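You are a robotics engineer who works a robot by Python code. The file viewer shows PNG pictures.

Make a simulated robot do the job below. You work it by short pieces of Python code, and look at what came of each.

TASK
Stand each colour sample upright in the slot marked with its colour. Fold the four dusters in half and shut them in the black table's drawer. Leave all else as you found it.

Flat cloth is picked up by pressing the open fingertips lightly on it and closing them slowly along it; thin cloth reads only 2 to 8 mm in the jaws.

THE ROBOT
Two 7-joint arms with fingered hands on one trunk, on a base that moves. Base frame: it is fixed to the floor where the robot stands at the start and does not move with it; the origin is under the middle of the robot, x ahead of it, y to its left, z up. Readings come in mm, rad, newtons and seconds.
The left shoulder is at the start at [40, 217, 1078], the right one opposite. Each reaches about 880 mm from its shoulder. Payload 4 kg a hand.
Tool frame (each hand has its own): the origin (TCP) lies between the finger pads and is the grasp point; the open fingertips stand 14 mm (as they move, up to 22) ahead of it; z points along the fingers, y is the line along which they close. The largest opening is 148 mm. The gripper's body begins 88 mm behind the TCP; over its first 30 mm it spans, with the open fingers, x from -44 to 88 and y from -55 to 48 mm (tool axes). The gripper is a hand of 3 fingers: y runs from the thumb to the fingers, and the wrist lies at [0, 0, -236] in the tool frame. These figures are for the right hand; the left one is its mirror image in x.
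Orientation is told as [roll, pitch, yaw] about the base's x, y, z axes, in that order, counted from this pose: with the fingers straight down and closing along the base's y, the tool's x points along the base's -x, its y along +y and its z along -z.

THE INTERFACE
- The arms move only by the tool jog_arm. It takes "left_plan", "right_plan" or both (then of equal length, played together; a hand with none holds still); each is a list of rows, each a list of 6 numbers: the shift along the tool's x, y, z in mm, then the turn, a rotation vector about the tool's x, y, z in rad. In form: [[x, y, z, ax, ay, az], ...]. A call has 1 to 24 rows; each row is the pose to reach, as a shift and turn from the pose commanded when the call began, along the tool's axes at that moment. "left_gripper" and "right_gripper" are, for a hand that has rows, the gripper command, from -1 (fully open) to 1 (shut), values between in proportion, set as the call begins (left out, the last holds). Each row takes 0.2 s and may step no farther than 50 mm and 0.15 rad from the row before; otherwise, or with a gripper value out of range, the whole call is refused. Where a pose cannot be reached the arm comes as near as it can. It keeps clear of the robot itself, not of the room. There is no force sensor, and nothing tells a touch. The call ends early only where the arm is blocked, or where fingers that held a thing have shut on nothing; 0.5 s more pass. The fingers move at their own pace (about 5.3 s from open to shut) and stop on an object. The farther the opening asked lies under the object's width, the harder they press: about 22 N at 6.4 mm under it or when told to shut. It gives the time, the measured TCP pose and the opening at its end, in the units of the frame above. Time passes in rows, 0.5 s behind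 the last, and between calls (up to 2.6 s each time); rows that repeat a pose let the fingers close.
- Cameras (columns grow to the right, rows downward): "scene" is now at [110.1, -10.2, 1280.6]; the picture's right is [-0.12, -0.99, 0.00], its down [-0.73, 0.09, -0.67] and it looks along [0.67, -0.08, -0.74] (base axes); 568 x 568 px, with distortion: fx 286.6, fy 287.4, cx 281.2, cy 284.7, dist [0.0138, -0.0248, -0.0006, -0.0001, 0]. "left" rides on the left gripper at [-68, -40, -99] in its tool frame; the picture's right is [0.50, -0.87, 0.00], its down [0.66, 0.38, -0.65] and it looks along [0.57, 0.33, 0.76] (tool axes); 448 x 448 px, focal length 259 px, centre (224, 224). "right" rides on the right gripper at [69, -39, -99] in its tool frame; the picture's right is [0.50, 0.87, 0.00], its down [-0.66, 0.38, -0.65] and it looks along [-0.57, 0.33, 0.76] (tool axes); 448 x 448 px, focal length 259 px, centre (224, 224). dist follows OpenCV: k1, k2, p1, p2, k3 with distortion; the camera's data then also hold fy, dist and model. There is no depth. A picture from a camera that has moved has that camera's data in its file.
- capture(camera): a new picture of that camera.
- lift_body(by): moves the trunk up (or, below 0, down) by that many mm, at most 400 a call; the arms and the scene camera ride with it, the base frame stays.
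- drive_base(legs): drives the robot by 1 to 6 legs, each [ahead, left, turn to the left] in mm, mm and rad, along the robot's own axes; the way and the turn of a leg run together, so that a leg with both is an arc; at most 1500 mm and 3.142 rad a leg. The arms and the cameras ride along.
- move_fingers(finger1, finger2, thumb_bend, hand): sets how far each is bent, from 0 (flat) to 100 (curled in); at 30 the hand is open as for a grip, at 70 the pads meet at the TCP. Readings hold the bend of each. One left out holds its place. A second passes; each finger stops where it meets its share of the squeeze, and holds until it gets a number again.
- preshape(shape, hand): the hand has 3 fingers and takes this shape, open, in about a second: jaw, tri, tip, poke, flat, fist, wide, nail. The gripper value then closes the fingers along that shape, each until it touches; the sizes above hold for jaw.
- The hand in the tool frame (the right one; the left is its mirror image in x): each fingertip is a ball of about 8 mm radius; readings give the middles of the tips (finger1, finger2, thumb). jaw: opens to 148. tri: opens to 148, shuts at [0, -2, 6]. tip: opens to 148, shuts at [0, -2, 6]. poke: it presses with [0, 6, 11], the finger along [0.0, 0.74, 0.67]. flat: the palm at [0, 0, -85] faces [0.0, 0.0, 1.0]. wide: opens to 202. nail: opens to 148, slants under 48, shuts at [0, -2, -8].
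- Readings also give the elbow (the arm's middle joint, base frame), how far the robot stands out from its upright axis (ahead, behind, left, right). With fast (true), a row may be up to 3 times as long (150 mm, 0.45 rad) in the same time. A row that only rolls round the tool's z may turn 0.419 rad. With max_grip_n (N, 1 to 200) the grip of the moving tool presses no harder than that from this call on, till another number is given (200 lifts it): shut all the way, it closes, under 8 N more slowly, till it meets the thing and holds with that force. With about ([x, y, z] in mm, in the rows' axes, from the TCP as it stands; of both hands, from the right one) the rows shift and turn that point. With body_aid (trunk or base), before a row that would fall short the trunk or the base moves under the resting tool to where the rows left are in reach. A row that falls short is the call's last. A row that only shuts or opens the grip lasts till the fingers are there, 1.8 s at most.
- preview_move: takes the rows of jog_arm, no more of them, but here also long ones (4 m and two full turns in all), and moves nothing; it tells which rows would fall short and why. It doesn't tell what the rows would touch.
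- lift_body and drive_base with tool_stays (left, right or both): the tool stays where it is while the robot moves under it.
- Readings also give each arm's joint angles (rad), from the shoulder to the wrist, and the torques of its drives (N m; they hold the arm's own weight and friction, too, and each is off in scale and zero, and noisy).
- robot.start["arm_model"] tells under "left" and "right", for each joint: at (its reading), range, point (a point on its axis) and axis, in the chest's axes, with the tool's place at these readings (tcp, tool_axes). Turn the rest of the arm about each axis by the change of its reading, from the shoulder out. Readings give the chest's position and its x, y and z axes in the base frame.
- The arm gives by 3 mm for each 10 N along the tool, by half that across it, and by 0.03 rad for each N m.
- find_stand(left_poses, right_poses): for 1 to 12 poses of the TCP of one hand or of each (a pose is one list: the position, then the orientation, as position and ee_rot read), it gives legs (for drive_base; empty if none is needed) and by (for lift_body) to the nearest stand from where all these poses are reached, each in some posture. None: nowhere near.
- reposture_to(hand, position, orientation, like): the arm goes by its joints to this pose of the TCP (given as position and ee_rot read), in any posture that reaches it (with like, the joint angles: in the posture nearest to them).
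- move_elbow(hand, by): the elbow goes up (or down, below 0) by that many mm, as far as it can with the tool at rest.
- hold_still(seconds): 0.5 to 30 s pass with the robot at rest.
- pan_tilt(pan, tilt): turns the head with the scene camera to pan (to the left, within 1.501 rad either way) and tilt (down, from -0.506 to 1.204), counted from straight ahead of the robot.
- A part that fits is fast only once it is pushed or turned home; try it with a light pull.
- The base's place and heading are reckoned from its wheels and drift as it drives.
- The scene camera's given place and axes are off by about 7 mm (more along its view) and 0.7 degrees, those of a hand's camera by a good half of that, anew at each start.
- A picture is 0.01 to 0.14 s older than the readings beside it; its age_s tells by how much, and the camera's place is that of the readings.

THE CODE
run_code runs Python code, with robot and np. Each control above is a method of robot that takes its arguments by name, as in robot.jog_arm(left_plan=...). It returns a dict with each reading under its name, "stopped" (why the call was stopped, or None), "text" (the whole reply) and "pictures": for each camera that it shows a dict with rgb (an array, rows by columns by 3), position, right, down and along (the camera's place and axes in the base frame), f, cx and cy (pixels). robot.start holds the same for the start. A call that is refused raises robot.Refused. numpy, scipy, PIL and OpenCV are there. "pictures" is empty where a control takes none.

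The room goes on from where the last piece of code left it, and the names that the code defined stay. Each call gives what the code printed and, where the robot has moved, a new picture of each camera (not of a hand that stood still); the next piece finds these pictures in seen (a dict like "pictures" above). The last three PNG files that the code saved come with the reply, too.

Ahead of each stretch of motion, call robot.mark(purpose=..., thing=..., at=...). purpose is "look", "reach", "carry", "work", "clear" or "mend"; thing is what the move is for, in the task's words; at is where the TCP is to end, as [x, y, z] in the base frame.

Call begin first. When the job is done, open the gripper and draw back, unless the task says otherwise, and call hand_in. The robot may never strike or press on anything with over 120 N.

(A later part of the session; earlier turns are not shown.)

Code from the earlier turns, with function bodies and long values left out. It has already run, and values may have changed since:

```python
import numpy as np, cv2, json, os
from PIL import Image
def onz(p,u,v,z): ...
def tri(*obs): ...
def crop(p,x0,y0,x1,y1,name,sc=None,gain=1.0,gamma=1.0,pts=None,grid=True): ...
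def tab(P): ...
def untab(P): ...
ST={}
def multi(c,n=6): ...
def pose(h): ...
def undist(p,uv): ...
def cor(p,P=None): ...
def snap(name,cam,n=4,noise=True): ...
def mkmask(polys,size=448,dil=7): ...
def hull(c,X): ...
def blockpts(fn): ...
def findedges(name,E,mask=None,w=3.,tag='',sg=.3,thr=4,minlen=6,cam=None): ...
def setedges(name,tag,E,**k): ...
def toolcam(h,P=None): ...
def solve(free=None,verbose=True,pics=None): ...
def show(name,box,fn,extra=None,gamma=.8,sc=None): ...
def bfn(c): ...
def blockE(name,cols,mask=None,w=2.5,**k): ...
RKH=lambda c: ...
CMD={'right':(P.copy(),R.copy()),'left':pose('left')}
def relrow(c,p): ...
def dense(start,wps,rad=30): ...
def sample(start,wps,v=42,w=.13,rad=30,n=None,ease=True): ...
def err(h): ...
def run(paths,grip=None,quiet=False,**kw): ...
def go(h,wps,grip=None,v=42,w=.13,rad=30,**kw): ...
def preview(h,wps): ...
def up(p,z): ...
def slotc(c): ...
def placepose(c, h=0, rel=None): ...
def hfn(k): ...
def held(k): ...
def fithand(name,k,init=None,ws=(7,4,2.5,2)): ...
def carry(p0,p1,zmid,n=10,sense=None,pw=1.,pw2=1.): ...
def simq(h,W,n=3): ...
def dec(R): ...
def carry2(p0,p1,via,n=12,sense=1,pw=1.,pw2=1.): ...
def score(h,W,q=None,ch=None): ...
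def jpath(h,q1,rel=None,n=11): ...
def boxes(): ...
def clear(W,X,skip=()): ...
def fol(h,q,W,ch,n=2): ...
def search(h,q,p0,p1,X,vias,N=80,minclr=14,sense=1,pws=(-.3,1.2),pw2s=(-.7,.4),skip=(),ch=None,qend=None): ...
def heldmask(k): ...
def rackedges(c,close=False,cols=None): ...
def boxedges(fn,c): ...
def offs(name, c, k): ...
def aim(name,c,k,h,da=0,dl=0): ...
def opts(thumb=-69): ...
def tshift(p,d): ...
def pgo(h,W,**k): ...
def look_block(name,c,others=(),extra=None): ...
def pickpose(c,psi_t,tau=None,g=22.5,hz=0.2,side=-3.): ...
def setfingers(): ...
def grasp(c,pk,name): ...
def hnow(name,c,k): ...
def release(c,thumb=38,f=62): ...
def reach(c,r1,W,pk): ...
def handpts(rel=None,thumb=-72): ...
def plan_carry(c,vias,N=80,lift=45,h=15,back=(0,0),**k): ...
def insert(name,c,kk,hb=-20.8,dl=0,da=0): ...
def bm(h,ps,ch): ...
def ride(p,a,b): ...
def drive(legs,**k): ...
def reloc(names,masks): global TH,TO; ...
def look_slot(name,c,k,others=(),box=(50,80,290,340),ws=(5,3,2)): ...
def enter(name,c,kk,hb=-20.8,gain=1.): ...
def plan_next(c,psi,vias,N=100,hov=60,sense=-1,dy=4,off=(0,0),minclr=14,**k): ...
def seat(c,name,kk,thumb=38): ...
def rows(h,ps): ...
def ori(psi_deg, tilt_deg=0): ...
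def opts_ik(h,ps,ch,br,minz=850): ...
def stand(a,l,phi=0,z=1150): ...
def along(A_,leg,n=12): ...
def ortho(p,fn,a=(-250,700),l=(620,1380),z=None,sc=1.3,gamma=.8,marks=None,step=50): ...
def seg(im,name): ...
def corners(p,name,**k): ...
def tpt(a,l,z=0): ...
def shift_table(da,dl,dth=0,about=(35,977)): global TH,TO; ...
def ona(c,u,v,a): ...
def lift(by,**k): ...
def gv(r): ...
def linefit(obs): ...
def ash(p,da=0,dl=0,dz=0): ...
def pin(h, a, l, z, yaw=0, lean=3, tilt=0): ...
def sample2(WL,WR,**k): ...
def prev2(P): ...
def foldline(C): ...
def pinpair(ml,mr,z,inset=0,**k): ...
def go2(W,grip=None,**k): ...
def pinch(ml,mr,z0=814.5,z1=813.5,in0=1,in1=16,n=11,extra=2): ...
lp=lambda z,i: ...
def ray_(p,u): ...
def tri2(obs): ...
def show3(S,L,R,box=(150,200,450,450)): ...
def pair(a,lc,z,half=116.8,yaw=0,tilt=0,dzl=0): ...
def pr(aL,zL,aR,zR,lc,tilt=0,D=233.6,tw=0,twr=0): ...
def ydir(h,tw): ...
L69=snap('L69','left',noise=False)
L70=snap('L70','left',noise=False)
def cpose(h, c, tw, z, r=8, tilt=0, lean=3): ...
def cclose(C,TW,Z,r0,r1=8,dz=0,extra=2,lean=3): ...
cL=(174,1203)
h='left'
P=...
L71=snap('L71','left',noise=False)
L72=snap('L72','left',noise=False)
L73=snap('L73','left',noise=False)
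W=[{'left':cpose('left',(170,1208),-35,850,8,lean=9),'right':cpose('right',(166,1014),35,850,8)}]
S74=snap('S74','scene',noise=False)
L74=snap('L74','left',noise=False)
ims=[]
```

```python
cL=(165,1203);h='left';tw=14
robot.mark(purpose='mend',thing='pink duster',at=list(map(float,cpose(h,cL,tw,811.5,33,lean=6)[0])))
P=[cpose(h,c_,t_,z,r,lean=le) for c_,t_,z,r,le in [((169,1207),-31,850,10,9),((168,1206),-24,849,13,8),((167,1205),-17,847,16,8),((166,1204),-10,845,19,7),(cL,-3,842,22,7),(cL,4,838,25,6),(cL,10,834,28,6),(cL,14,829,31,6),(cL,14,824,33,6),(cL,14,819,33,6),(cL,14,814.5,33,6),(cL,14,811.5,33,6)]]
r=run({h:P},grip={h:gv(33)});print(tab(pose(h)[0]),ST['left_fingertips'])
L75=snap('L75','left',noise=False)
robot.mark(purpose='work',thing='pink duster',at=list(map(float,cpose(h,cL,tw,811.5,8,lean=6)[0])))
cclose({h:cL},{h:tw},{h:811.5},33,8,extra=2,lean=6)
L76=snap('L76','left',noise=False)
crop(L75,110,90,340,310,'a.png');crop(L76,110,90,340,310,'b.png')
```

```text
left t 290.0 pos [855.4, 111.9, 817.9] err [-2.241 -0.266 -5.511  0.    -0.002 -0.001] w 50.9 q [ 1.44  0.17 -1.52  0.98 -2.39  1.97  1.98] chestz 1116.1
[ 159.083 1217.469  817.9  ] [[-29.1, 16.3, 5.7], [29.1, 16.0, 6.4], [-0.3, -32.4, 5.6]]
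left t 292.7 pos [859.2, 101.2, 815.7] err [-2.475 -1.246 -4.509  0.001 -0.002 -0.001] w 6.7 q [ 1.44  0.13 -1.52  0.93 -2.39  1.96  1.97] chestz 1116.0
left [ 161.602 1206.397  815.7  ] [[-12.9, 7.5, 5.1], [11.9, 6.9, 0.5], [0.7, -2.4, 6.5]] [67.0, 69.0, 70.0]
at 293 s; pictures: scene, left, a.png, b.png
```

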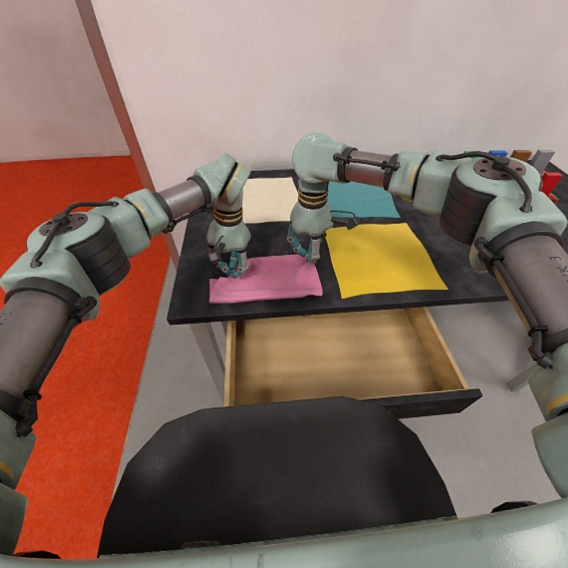

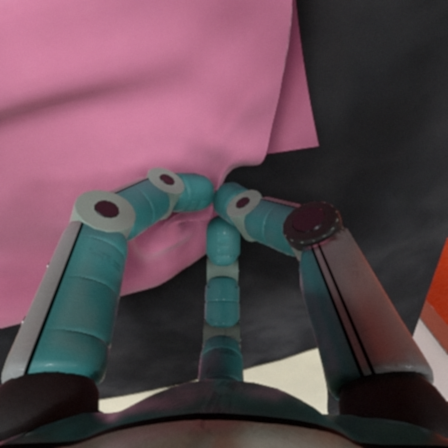

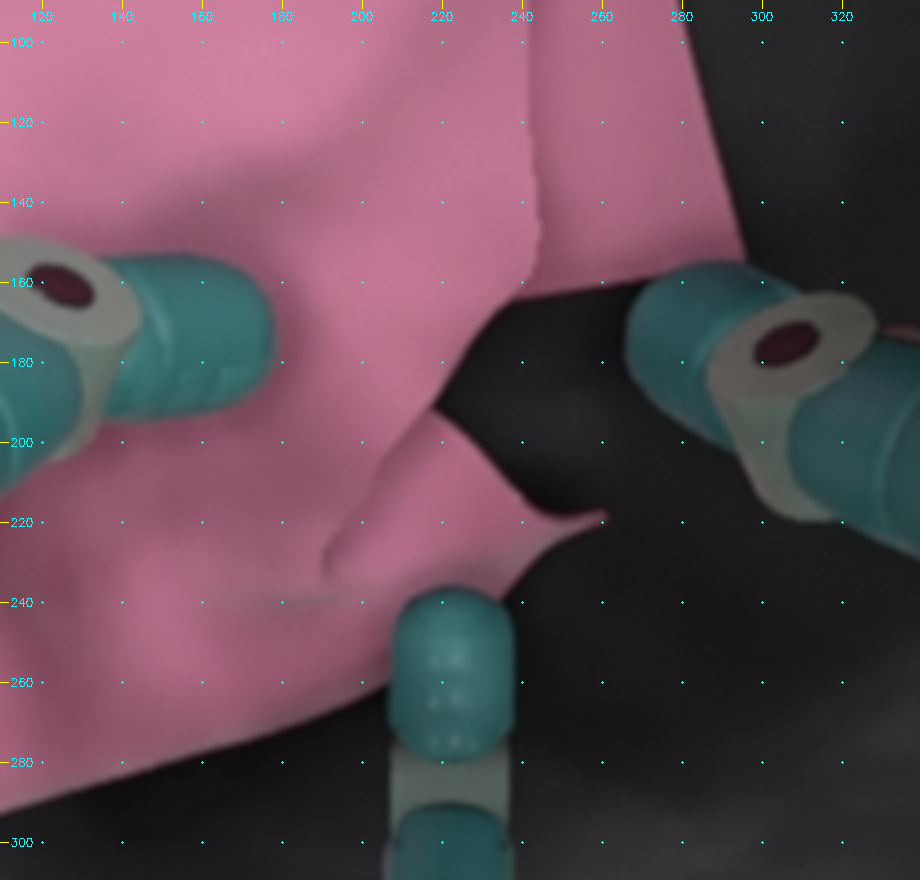

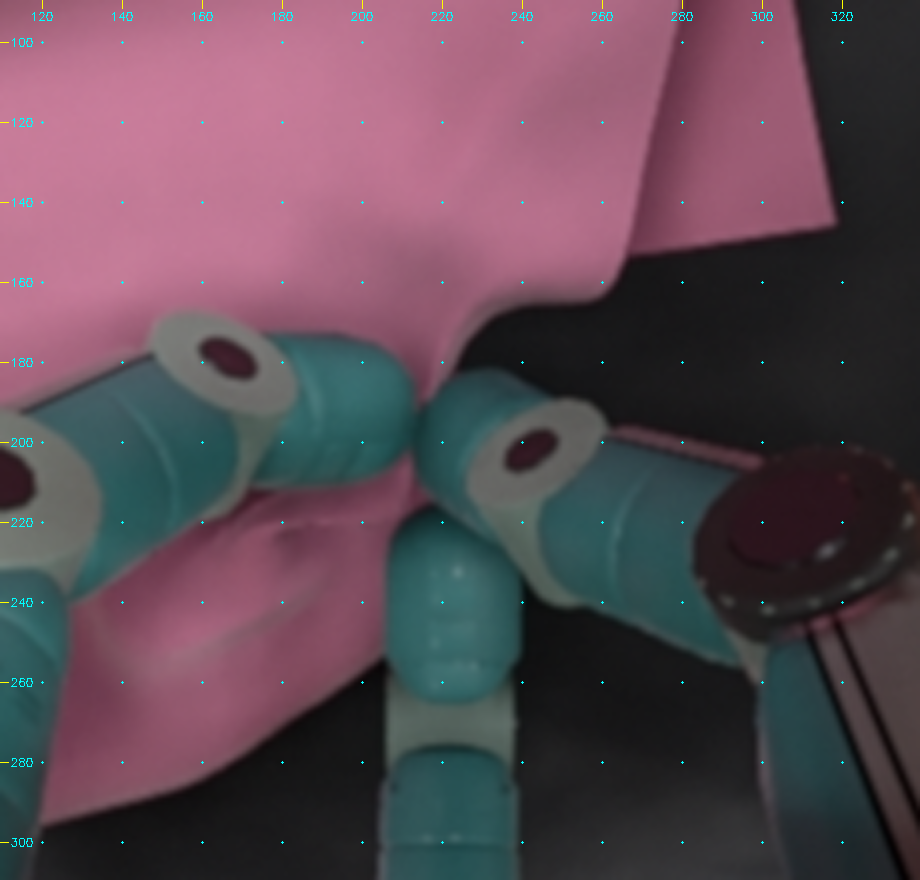

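```python
W=[{'left':cpose('left',(163,1205),14,840,8,lean=5),'right':cpose('right',(164,1014),35,852,8)},
   {'left':cpose('left',(135,1212),6,905,8,lean=3),'right':cpose('right',(140,1010),30,905,8)}]
robot.mark(purpose='carry',thing='pink duster',at=list(map(float,W[-1]['left'][0])))
r=go2(W,v=16,rad=15)
S77=snap('S77','scene',noise=False);L77=snap('L77','left',noise=False);R77=snap('R77','right',noise=False)
crop(S77,180,200,360,330,'a.png')
print(ST['left_fingertips'],ST['right_fingertips'])
```

```text
left t 294.9 pos [828.9, 106.4, 907.2] err [-2.538  0.136 -2.81   0.002 -0.    -0.003] w 6.5 q [ 1.59  0.28 -1.51  1.24 -2.31  2.08  1.93] chestz 1116.0
right t 294.9 pos [861.8, -100.0, 904.7] err [ 1.342  0.143 -0.307 -0.008 -0.009 -0.   ] w 9.6 q [ 1.73  0.34 -1.77  1.28  2.26 -1.78 -0.61] chestz 1116.0
[[-11.2, 6.8, 4.9], [11.9, 6.9, 0.5], [0.7, -2.4, 6.5]] [[10.8, 7.9, 2.2], [-13.7, 4.8, 3.9], [-0.2, -2.8, 3.6]]
at 295 s; pictures: scene, right, left, a.png
```

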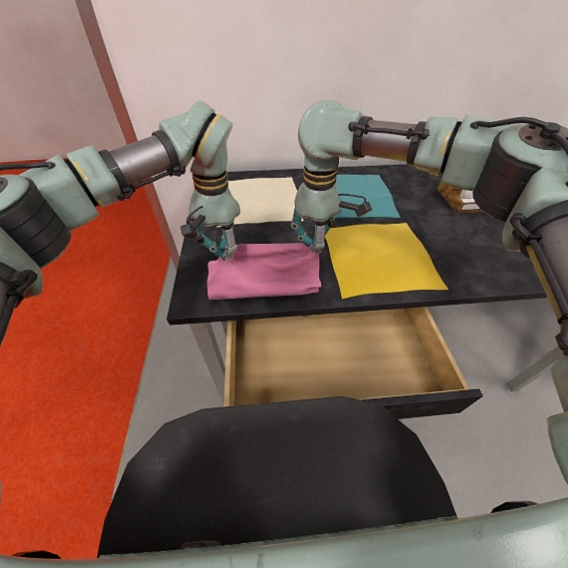

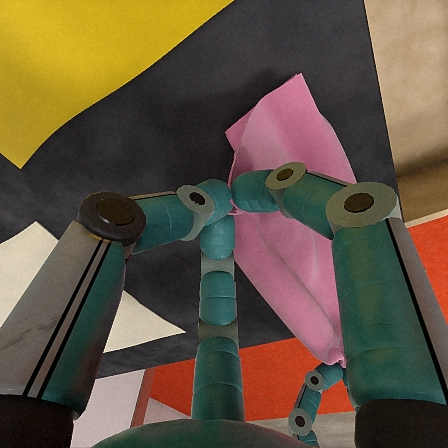

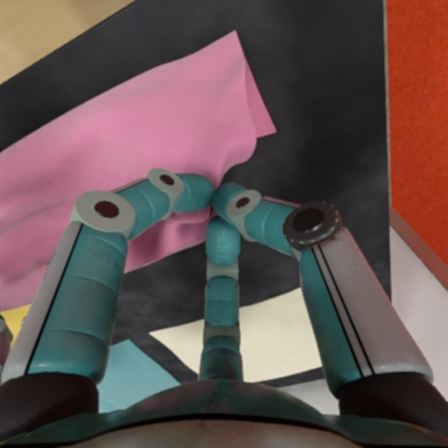

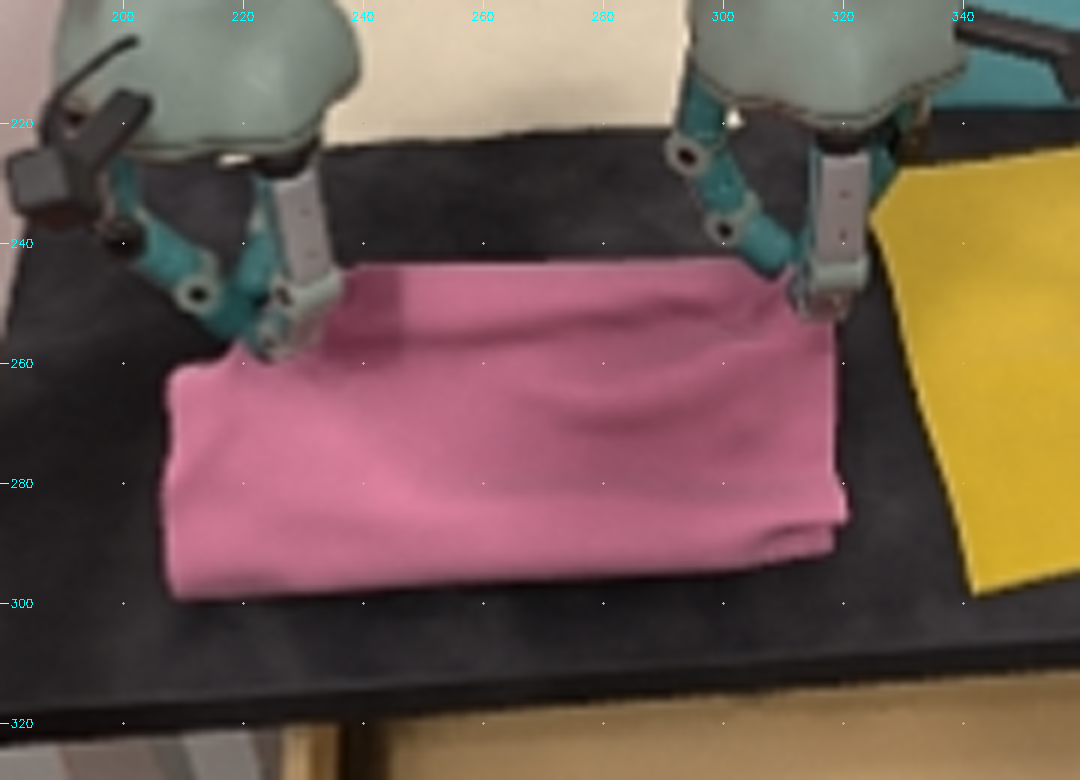

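```python
def hp(a,m,z,D=202,tilt=0,dzl=0,dal=0,twl=4,twr=25):
    hl=np.sqrt(D**2-dzl**2-dal**2)/2;yaw=-np.degrees(np.arctan2(dal,2*hl))
    return {'left':cpose('left',(a+dal/2,m+hl),twl+yaw,z+dzl,8,tilt=tilt),'right':cpose('right',(a-dal/2,m-hl),twr+yaw,z,8,tilt=tilt)}
m0=1025
W=[hp(105,1111,1000,tilt=5,dzl=-5),hp(70,1095,1058,tilt=8,dzl=-10),hp(5,1040,1050,tilt=8,dzl=-10),hp(12,m0,955,tilt=5,dzl=-10)]
robot.mark(purpose='carry',thing='pink duster',at=list(map(float,W[-1]['left'][0])))
r=go2(W,v=30,rad=35)
S78=snap('S78','scene',noise=False);L78=snap('L78','left',noise=False);R78=snap('R78','right',noise=False)
show3(S78,L78,R78,box=(220,240,420,400))
```

```text
left t 298.8 pos [716.5, 6.0, 947.1] err [-2.29   0.599 -2.969  0.002  0.002 -0.001] w 6.5 q [ 1.61  0.21 -1.41  1.75 -2.39  2.24  2.38] chestz 1117.0
right t 298.8 pos [743.9, -202.6, 953.0] err [ 2.538 -1.4    1.236 -0.007 -0.007 -0.001] w 9.6 q [ 1.94  0.77 -1.83  2.01  2.23 -1.72 -0.28] chestz 1117.0
at 300 s; pictures: scene, right, left, a.png, b.png
```

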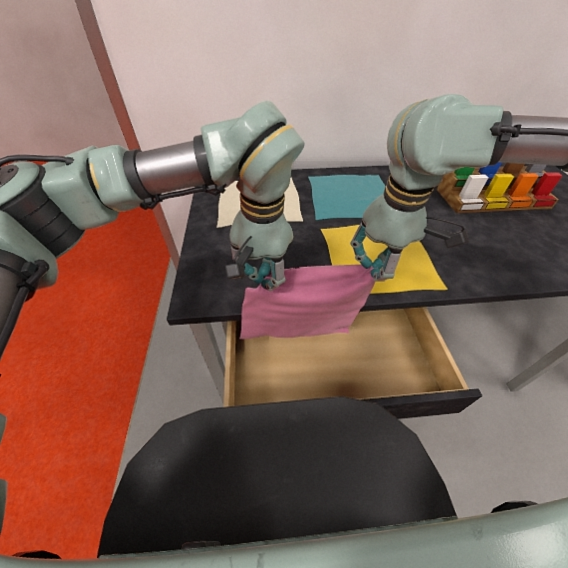

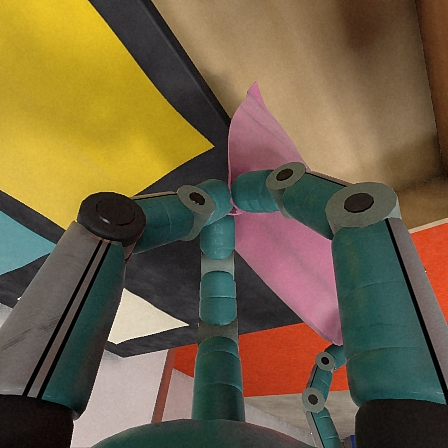

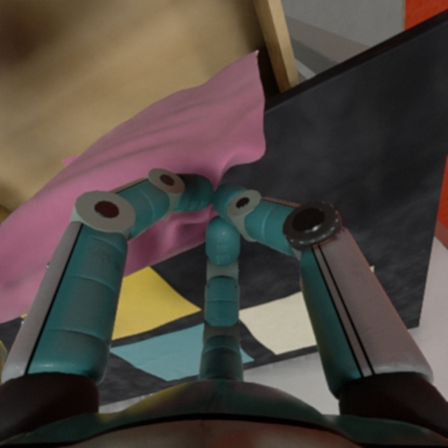

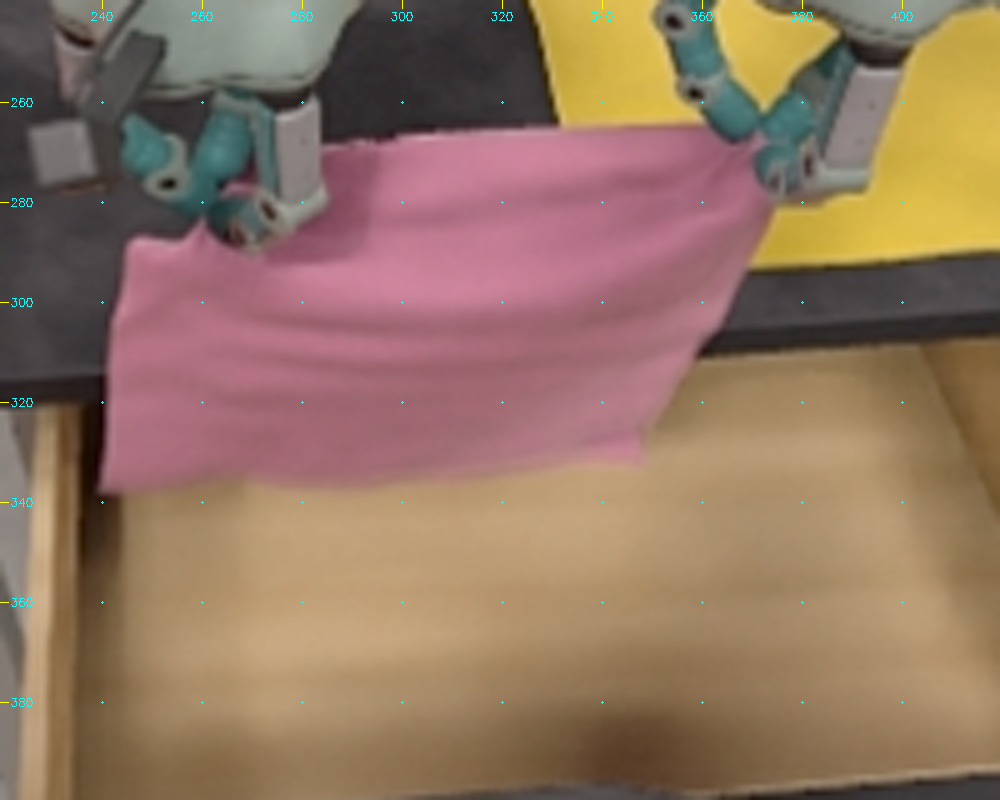

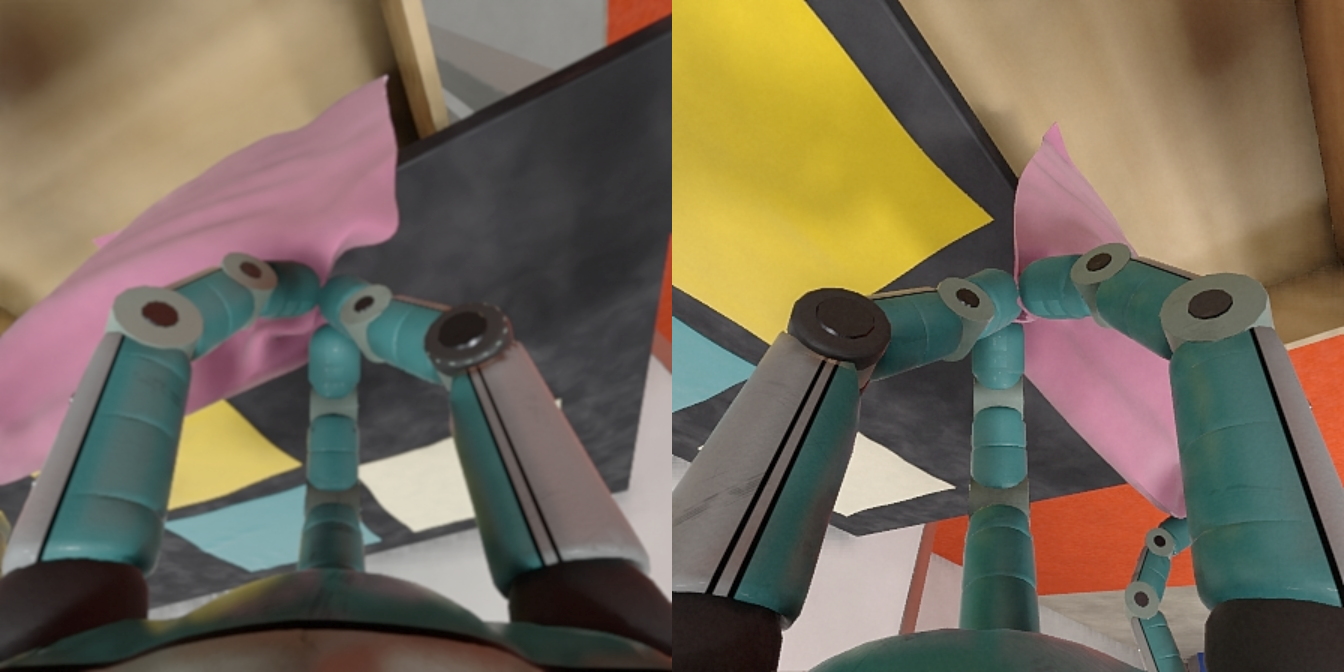

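```python
for o in ([(cor(S78),239.3,338.3),(cor(L78),258,50)],[(cor(S78),348.3,332),(cor(R78),256.5,81),(cor(L78),62.5,160)],[(cor(S78),245.5,287.5),(cor(L78),264.5,155)]):
    X,e=tri(*o);print(tab(X),e)
print(tab(pose('left')[0]),tab(pose('right')[0]))
crop(multi('left',6),100,130,300,300,'a.png');crop(multi('right',6),200,60,380,360,'b.png')
```

```text
[   1.05  1188.524  754.184] [array([-0.6,  0. ]), array([-1.3,  0.8])]
[  2.646 932.275 739.773] [array([-0.3,  0.5]), array([-1.4,  1.3]), array([-1.3, -0. ])]
[   3.292 1157.953  924.215] [array([-0.6,  0.3]), array([-1.6,  1.7])]
[   8.726 1128.582  947.1  ] [ 11.484 918.208 953.   ]
at 300 s; pictures: a.png, b.png
```

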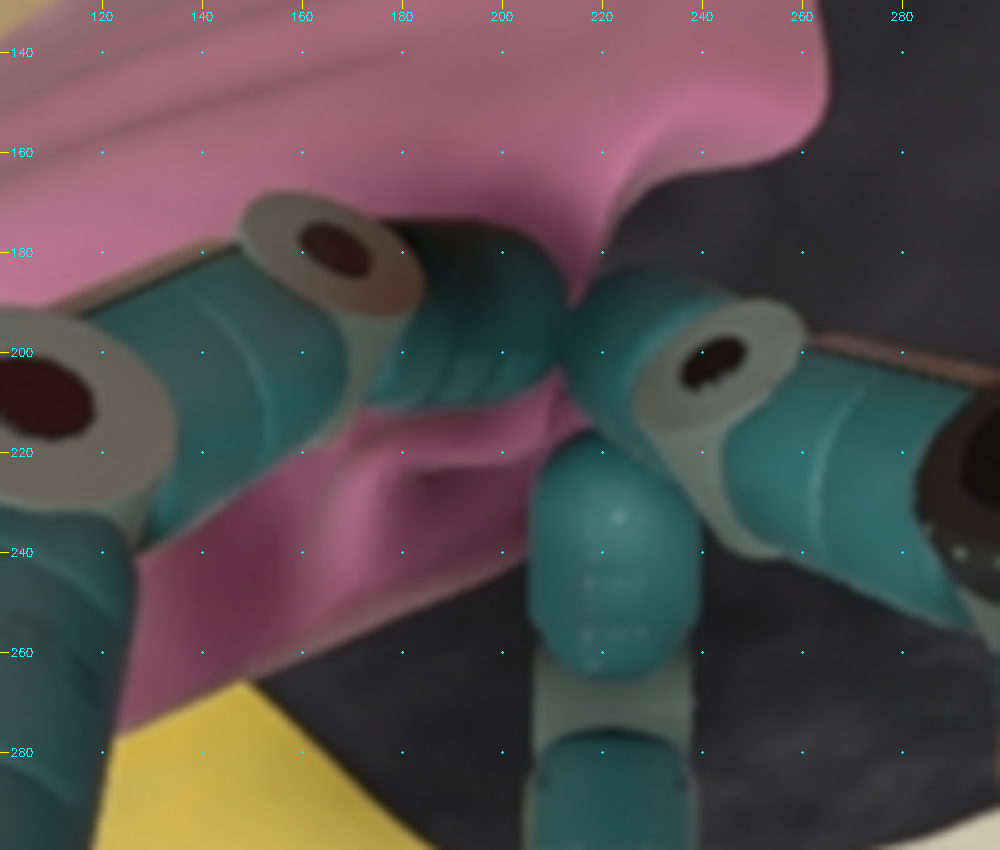

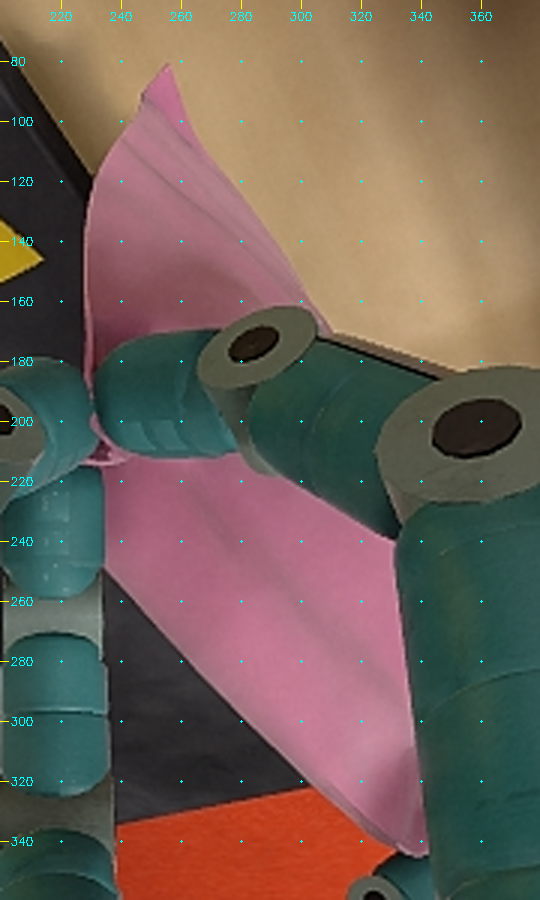

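```python
m0=1026
Wa=[hp(24,m0,912,dzl=-23),hp(24,m0,901,dzl=-23)]
Wb=[hp(-42,m0,885,dzl=-23)]
Wc=[hp(-85,m0,835,dzl=-23,tilt=-6),hp(-112,m0,776,dzl=-22,tilt=-14)]
robot.mark(purpose='carry',thing='pink duster',at=list(map(float,Wc[-1]['left'][0])))
P={h:sample(CMD[h],[w[h] for w in Wa],n=4,rad=8)+sample(Wa[-1][h],[Wb[0][h]],n=5,ease=False)+sample(Wb[0][h],[w[h] for w in Wc],n=8,rad=20) for h in CMD}
if prev2(P): r=run(P)
S79=snap('S79','scene',noise=False);L79=snap('L79','left',noise=False);R79=snap('R79','right',noise=False)
show3(S79,L79,R79,box=(220,280,420,420))
```

```text
right t 303.9 pos [622.1, -211.7, 774.2] err [ 0.811  1.178  1.19  -0.01  -0.006 -0.01 ] w 9.6 q [ 1.6   0.67 -2.02  2.15  2.02 -1.62 -0.07] chestz 1114.9
left t 303.9 pos [596.0, -6.8, 755.8] err [-2.266 -0.048 -2.097  0.003  0.001 -0.003] w 6.5 q [ 1.15  0.24 -1.48  1.86 -2.44  2.11  2.52] chestz 1114.9
at 304 s; pictures: scene, right, left, a.png, b.png
```

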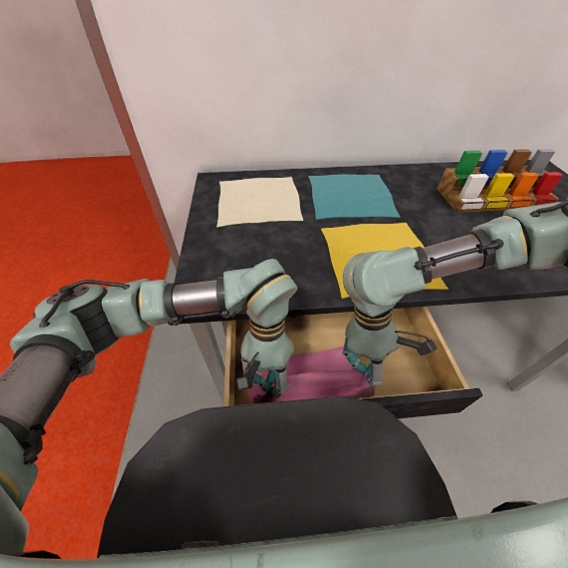

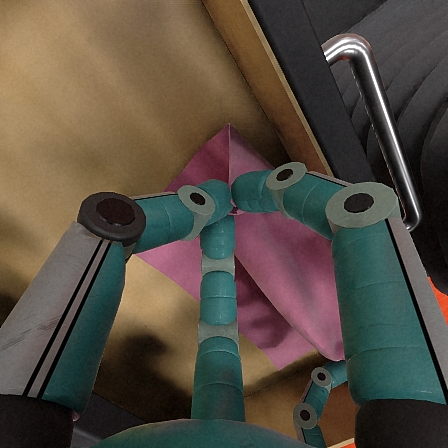

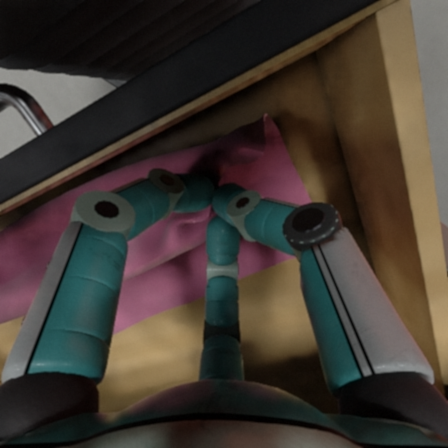

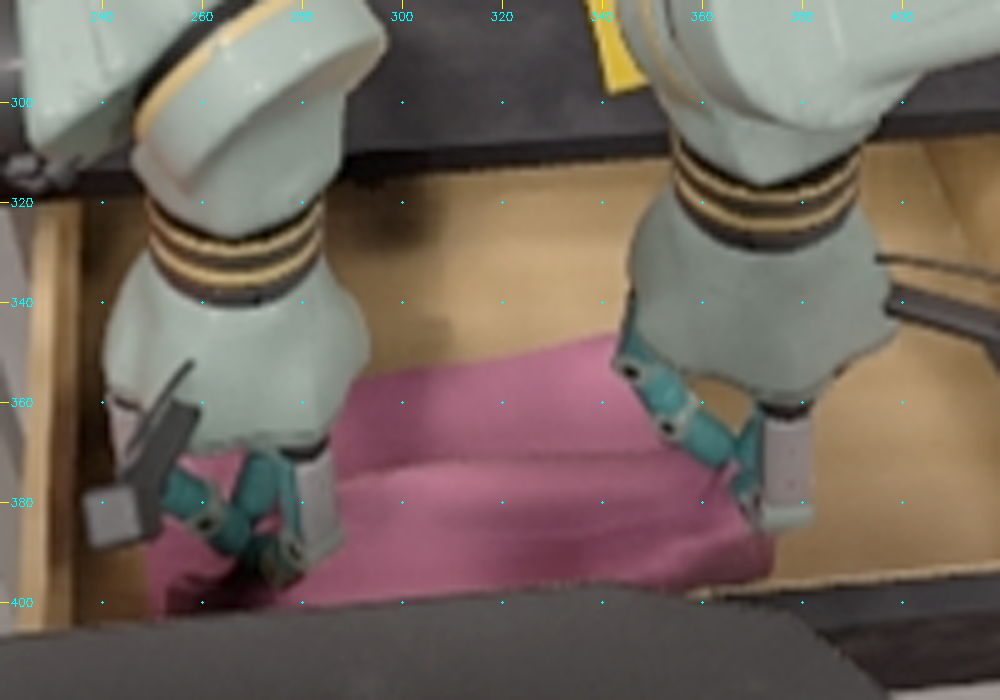

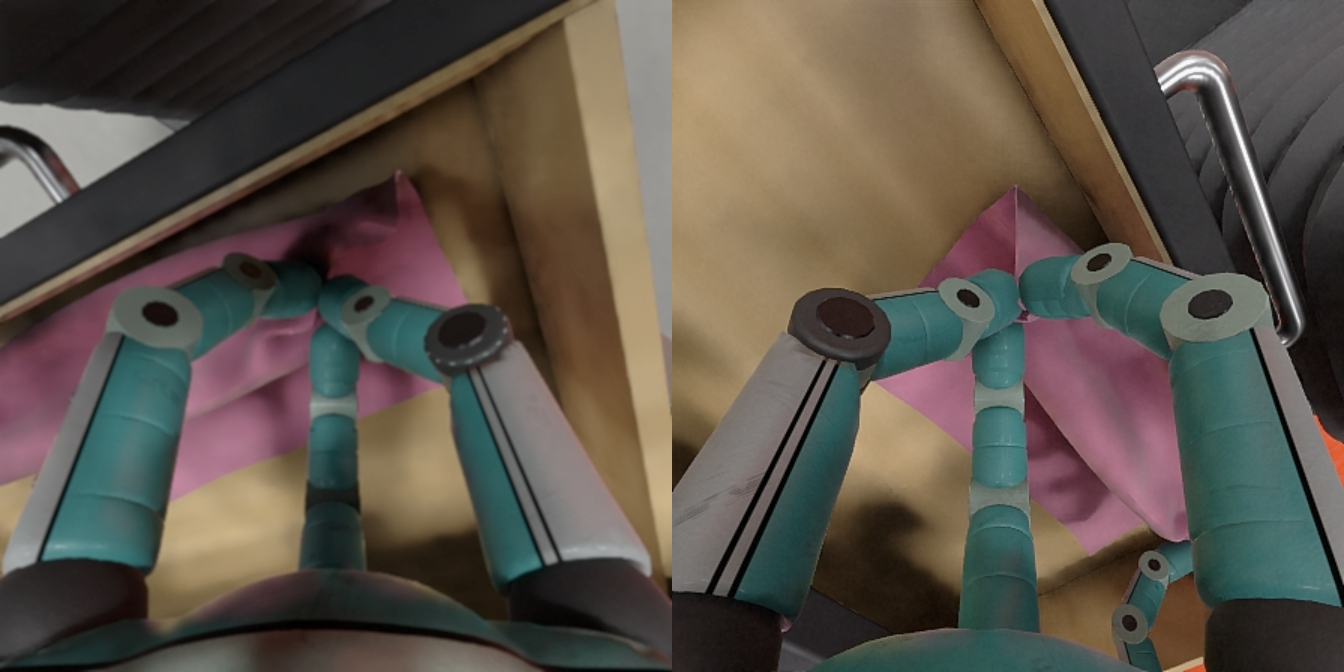

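```python
ims=[]
for p in (S79,L79,R79):
    ortho(p,'a.png',a=(-160,40),l=(880,1220),z=686,sc=2.6,step=20);ims.append(np.array(Image.open('a.png')))
Image.fromarray(np.vstack(ims)).save('a.png')
print('R',[tab(onz(cor(R79),*u,687)).round().tolist() for u in [(229,124),(278,370),(137,255),(200,297)]])
print('L',[tab(onz(cor(L79),*u,687)).round().tolist() for u in [(267,114),(297,257),(240,278),(114,333)]])
```

```text
R [[-135.0, 909.0, 687.0], [-22.0, 1187.0, 687.0], [-6.0, 953.0, 687.0], [-19.0, 1028.0, 687.0]]
L [[-138.0, 1170.0, 687.0], [-26.0, 1152.0, 687.0], [-23.0, 1100.0, 687.0], [-7.0, 946.0, 687.0]]
at 304 s; pictures: a.png
```

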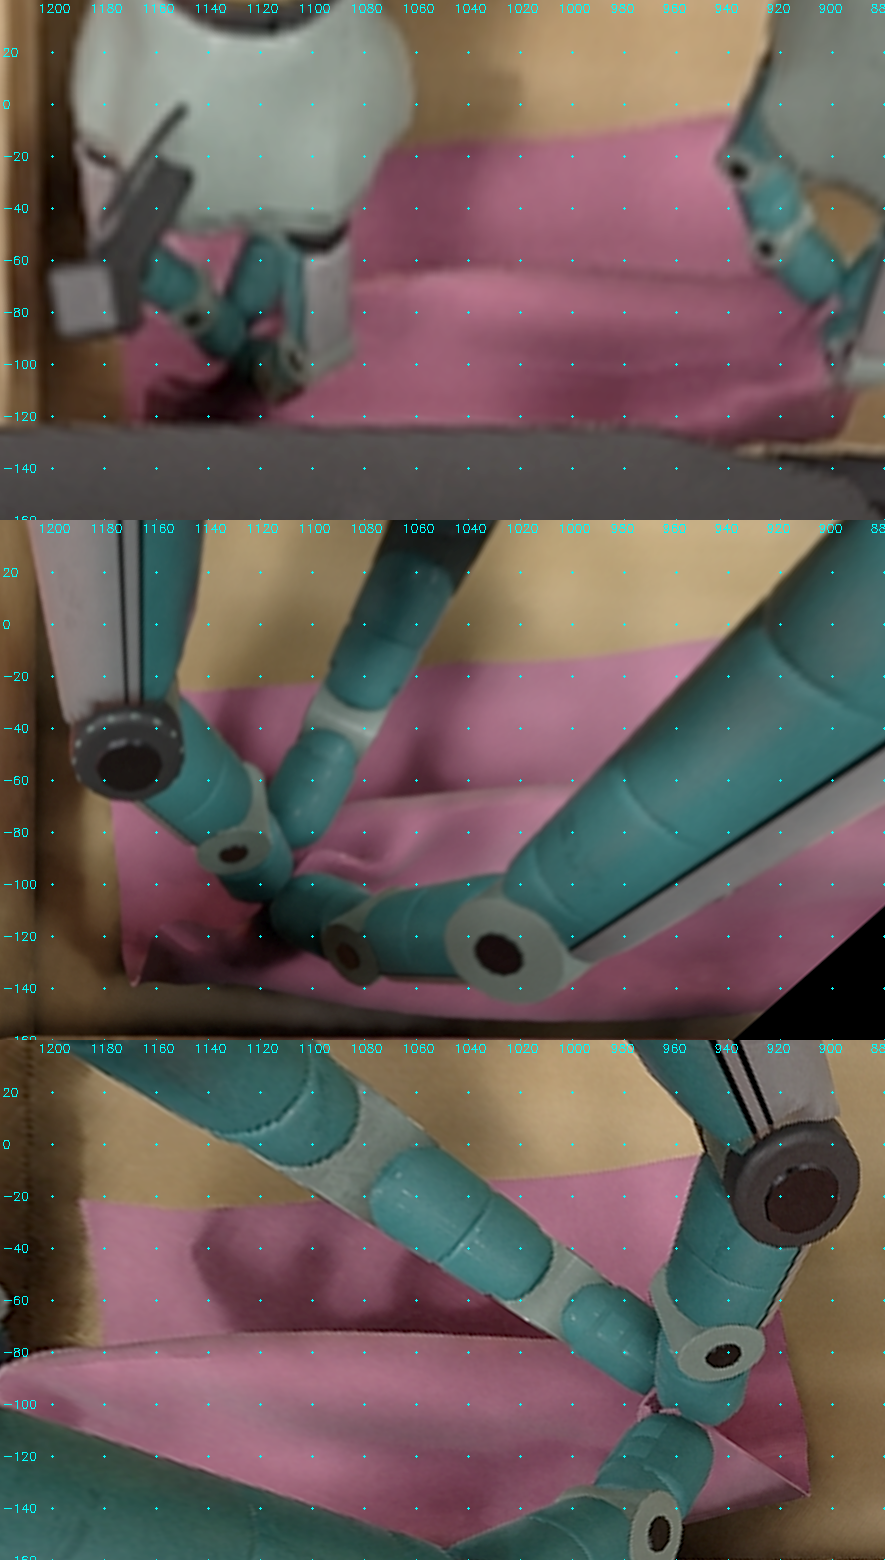

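```python
W=[hp(-92,1028,750,dzl=-16,dal=-14,tilt=-5),hp(-66,1030,722,dzl=-7,dal=-28,tilt=5),hp(-57,1031,706,dzl=-3,dal=-32,tilt=8)]
robot.mark(purpose='work',thing='pink duster',at=list(map(float,W[-1]['left'][0])))
r=go2(W,v=16,rad=15)
S80=snap('S80','scene',noise=False);L80=snap('L80','left',noise=False);R80=snap('R80','right',noise=False)
def orth3(ps,a=(-160,40),l=(880,1220),z=690,sc=2.6,gamma=.75):
    ims=[]
    for p in ps:
        ortho(p,'a.png',a=a,l=l,z=z,sc=sc,step=20,gamma=gamma);ims.append(np.array(Image.open('a.png')))
    Image.fromarray(np.vstack(ims)).save('a.png')
orth3((S80,L80,R80))
print(tab(pose('left')[0]),tab(pose('right')[0]))
```

```text
left t 305.9 pos [631.2, 1.1, 705.6] err [-1.451 -0.233 -3.488 -0.003  0.001  0.001] w 6.5 q [ 1.11  0.23 -1.64  1.95 -2.86  2.06  2.83] chestz 1115.0
right t 305.9 pos [690.7, -198.6, 704.9] err [ 0.702  1.254  0.281 -0.006 -0.006 -0.006] w 9.6 q [ 1.34  0.79 -1.9   2.1   1.4  -1.4  -0.3 ] chestz 1115.0
[ -76.56  1133.715  705.6  ] [-40.88  928.417 704.9  ]
at 306 s; pictures: scene, right, left, a.png
```

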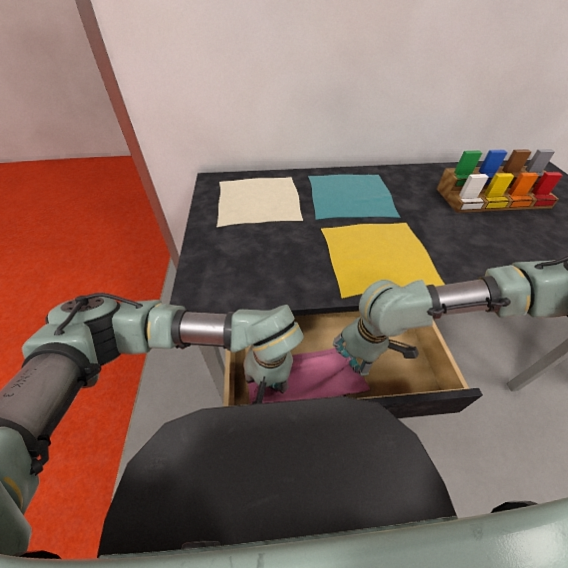

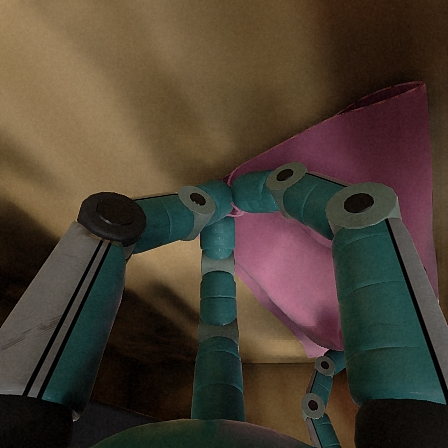

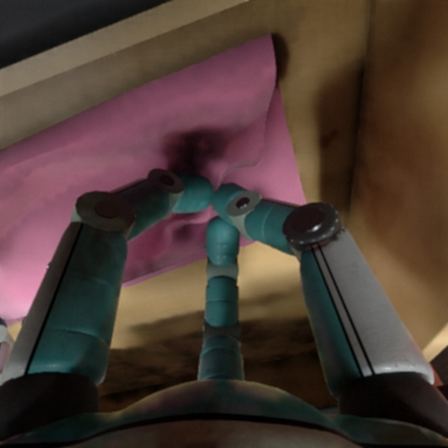

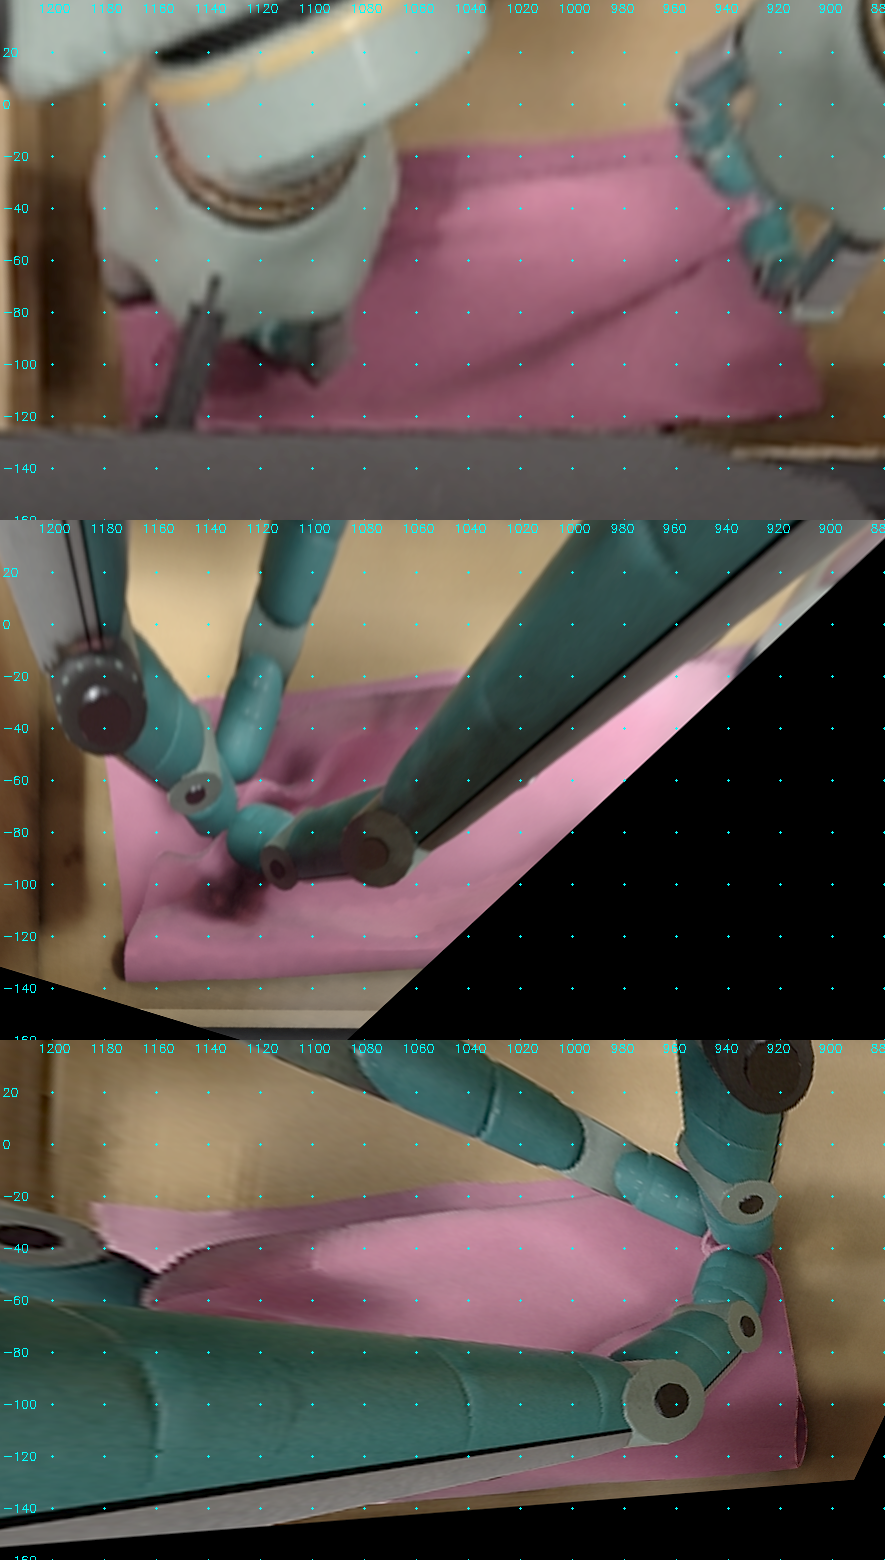

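```python
robot.mark(purpose='clear',thing='pink duster',at=list(map(float,CMD['left'][0]+[0,0,20])))
P={h:[CMD[h]]*6+[(CMD[h][0]+[0,0,dz],CMD[h][1]) for dz in (5,13,20)] for h in CMD}
r=run(P,grip={'left':gv(28),'right':gv(28)})
S81=snap('S81','scene',noise=False);L81=snap('L81','left',noise=False);R81=snap('R81','right',noise=False)
orth3((S81,L81,R81))
crop(L81,130,60,340,300,'b.png',gamma=.7);crop(R81,130,100,340,320,'c.png',gamma=.7)
```

```text
right t 308.8 pos [690.6, -198.4, 724.5] err [ 0.703  1.491  0.673 -0.004 -0.006 -0.006] w 41.0 q [ 1.38  0.8  -1.9   2.14  1.45 -1.42 -0.29] chestz 1114.9
left t 308.8 pos [630.8, 1.5, 724.4] err [-1.856 -0.684 -2.308  0.001  0.002  0.003] w 41.5 q [ 1.15  0.23 -1.63  1.98 -2.84  2.1   2.83] chestz 1114.9
at 309 s; pictures: scene, right, left, a.png, b.png, c.png
```

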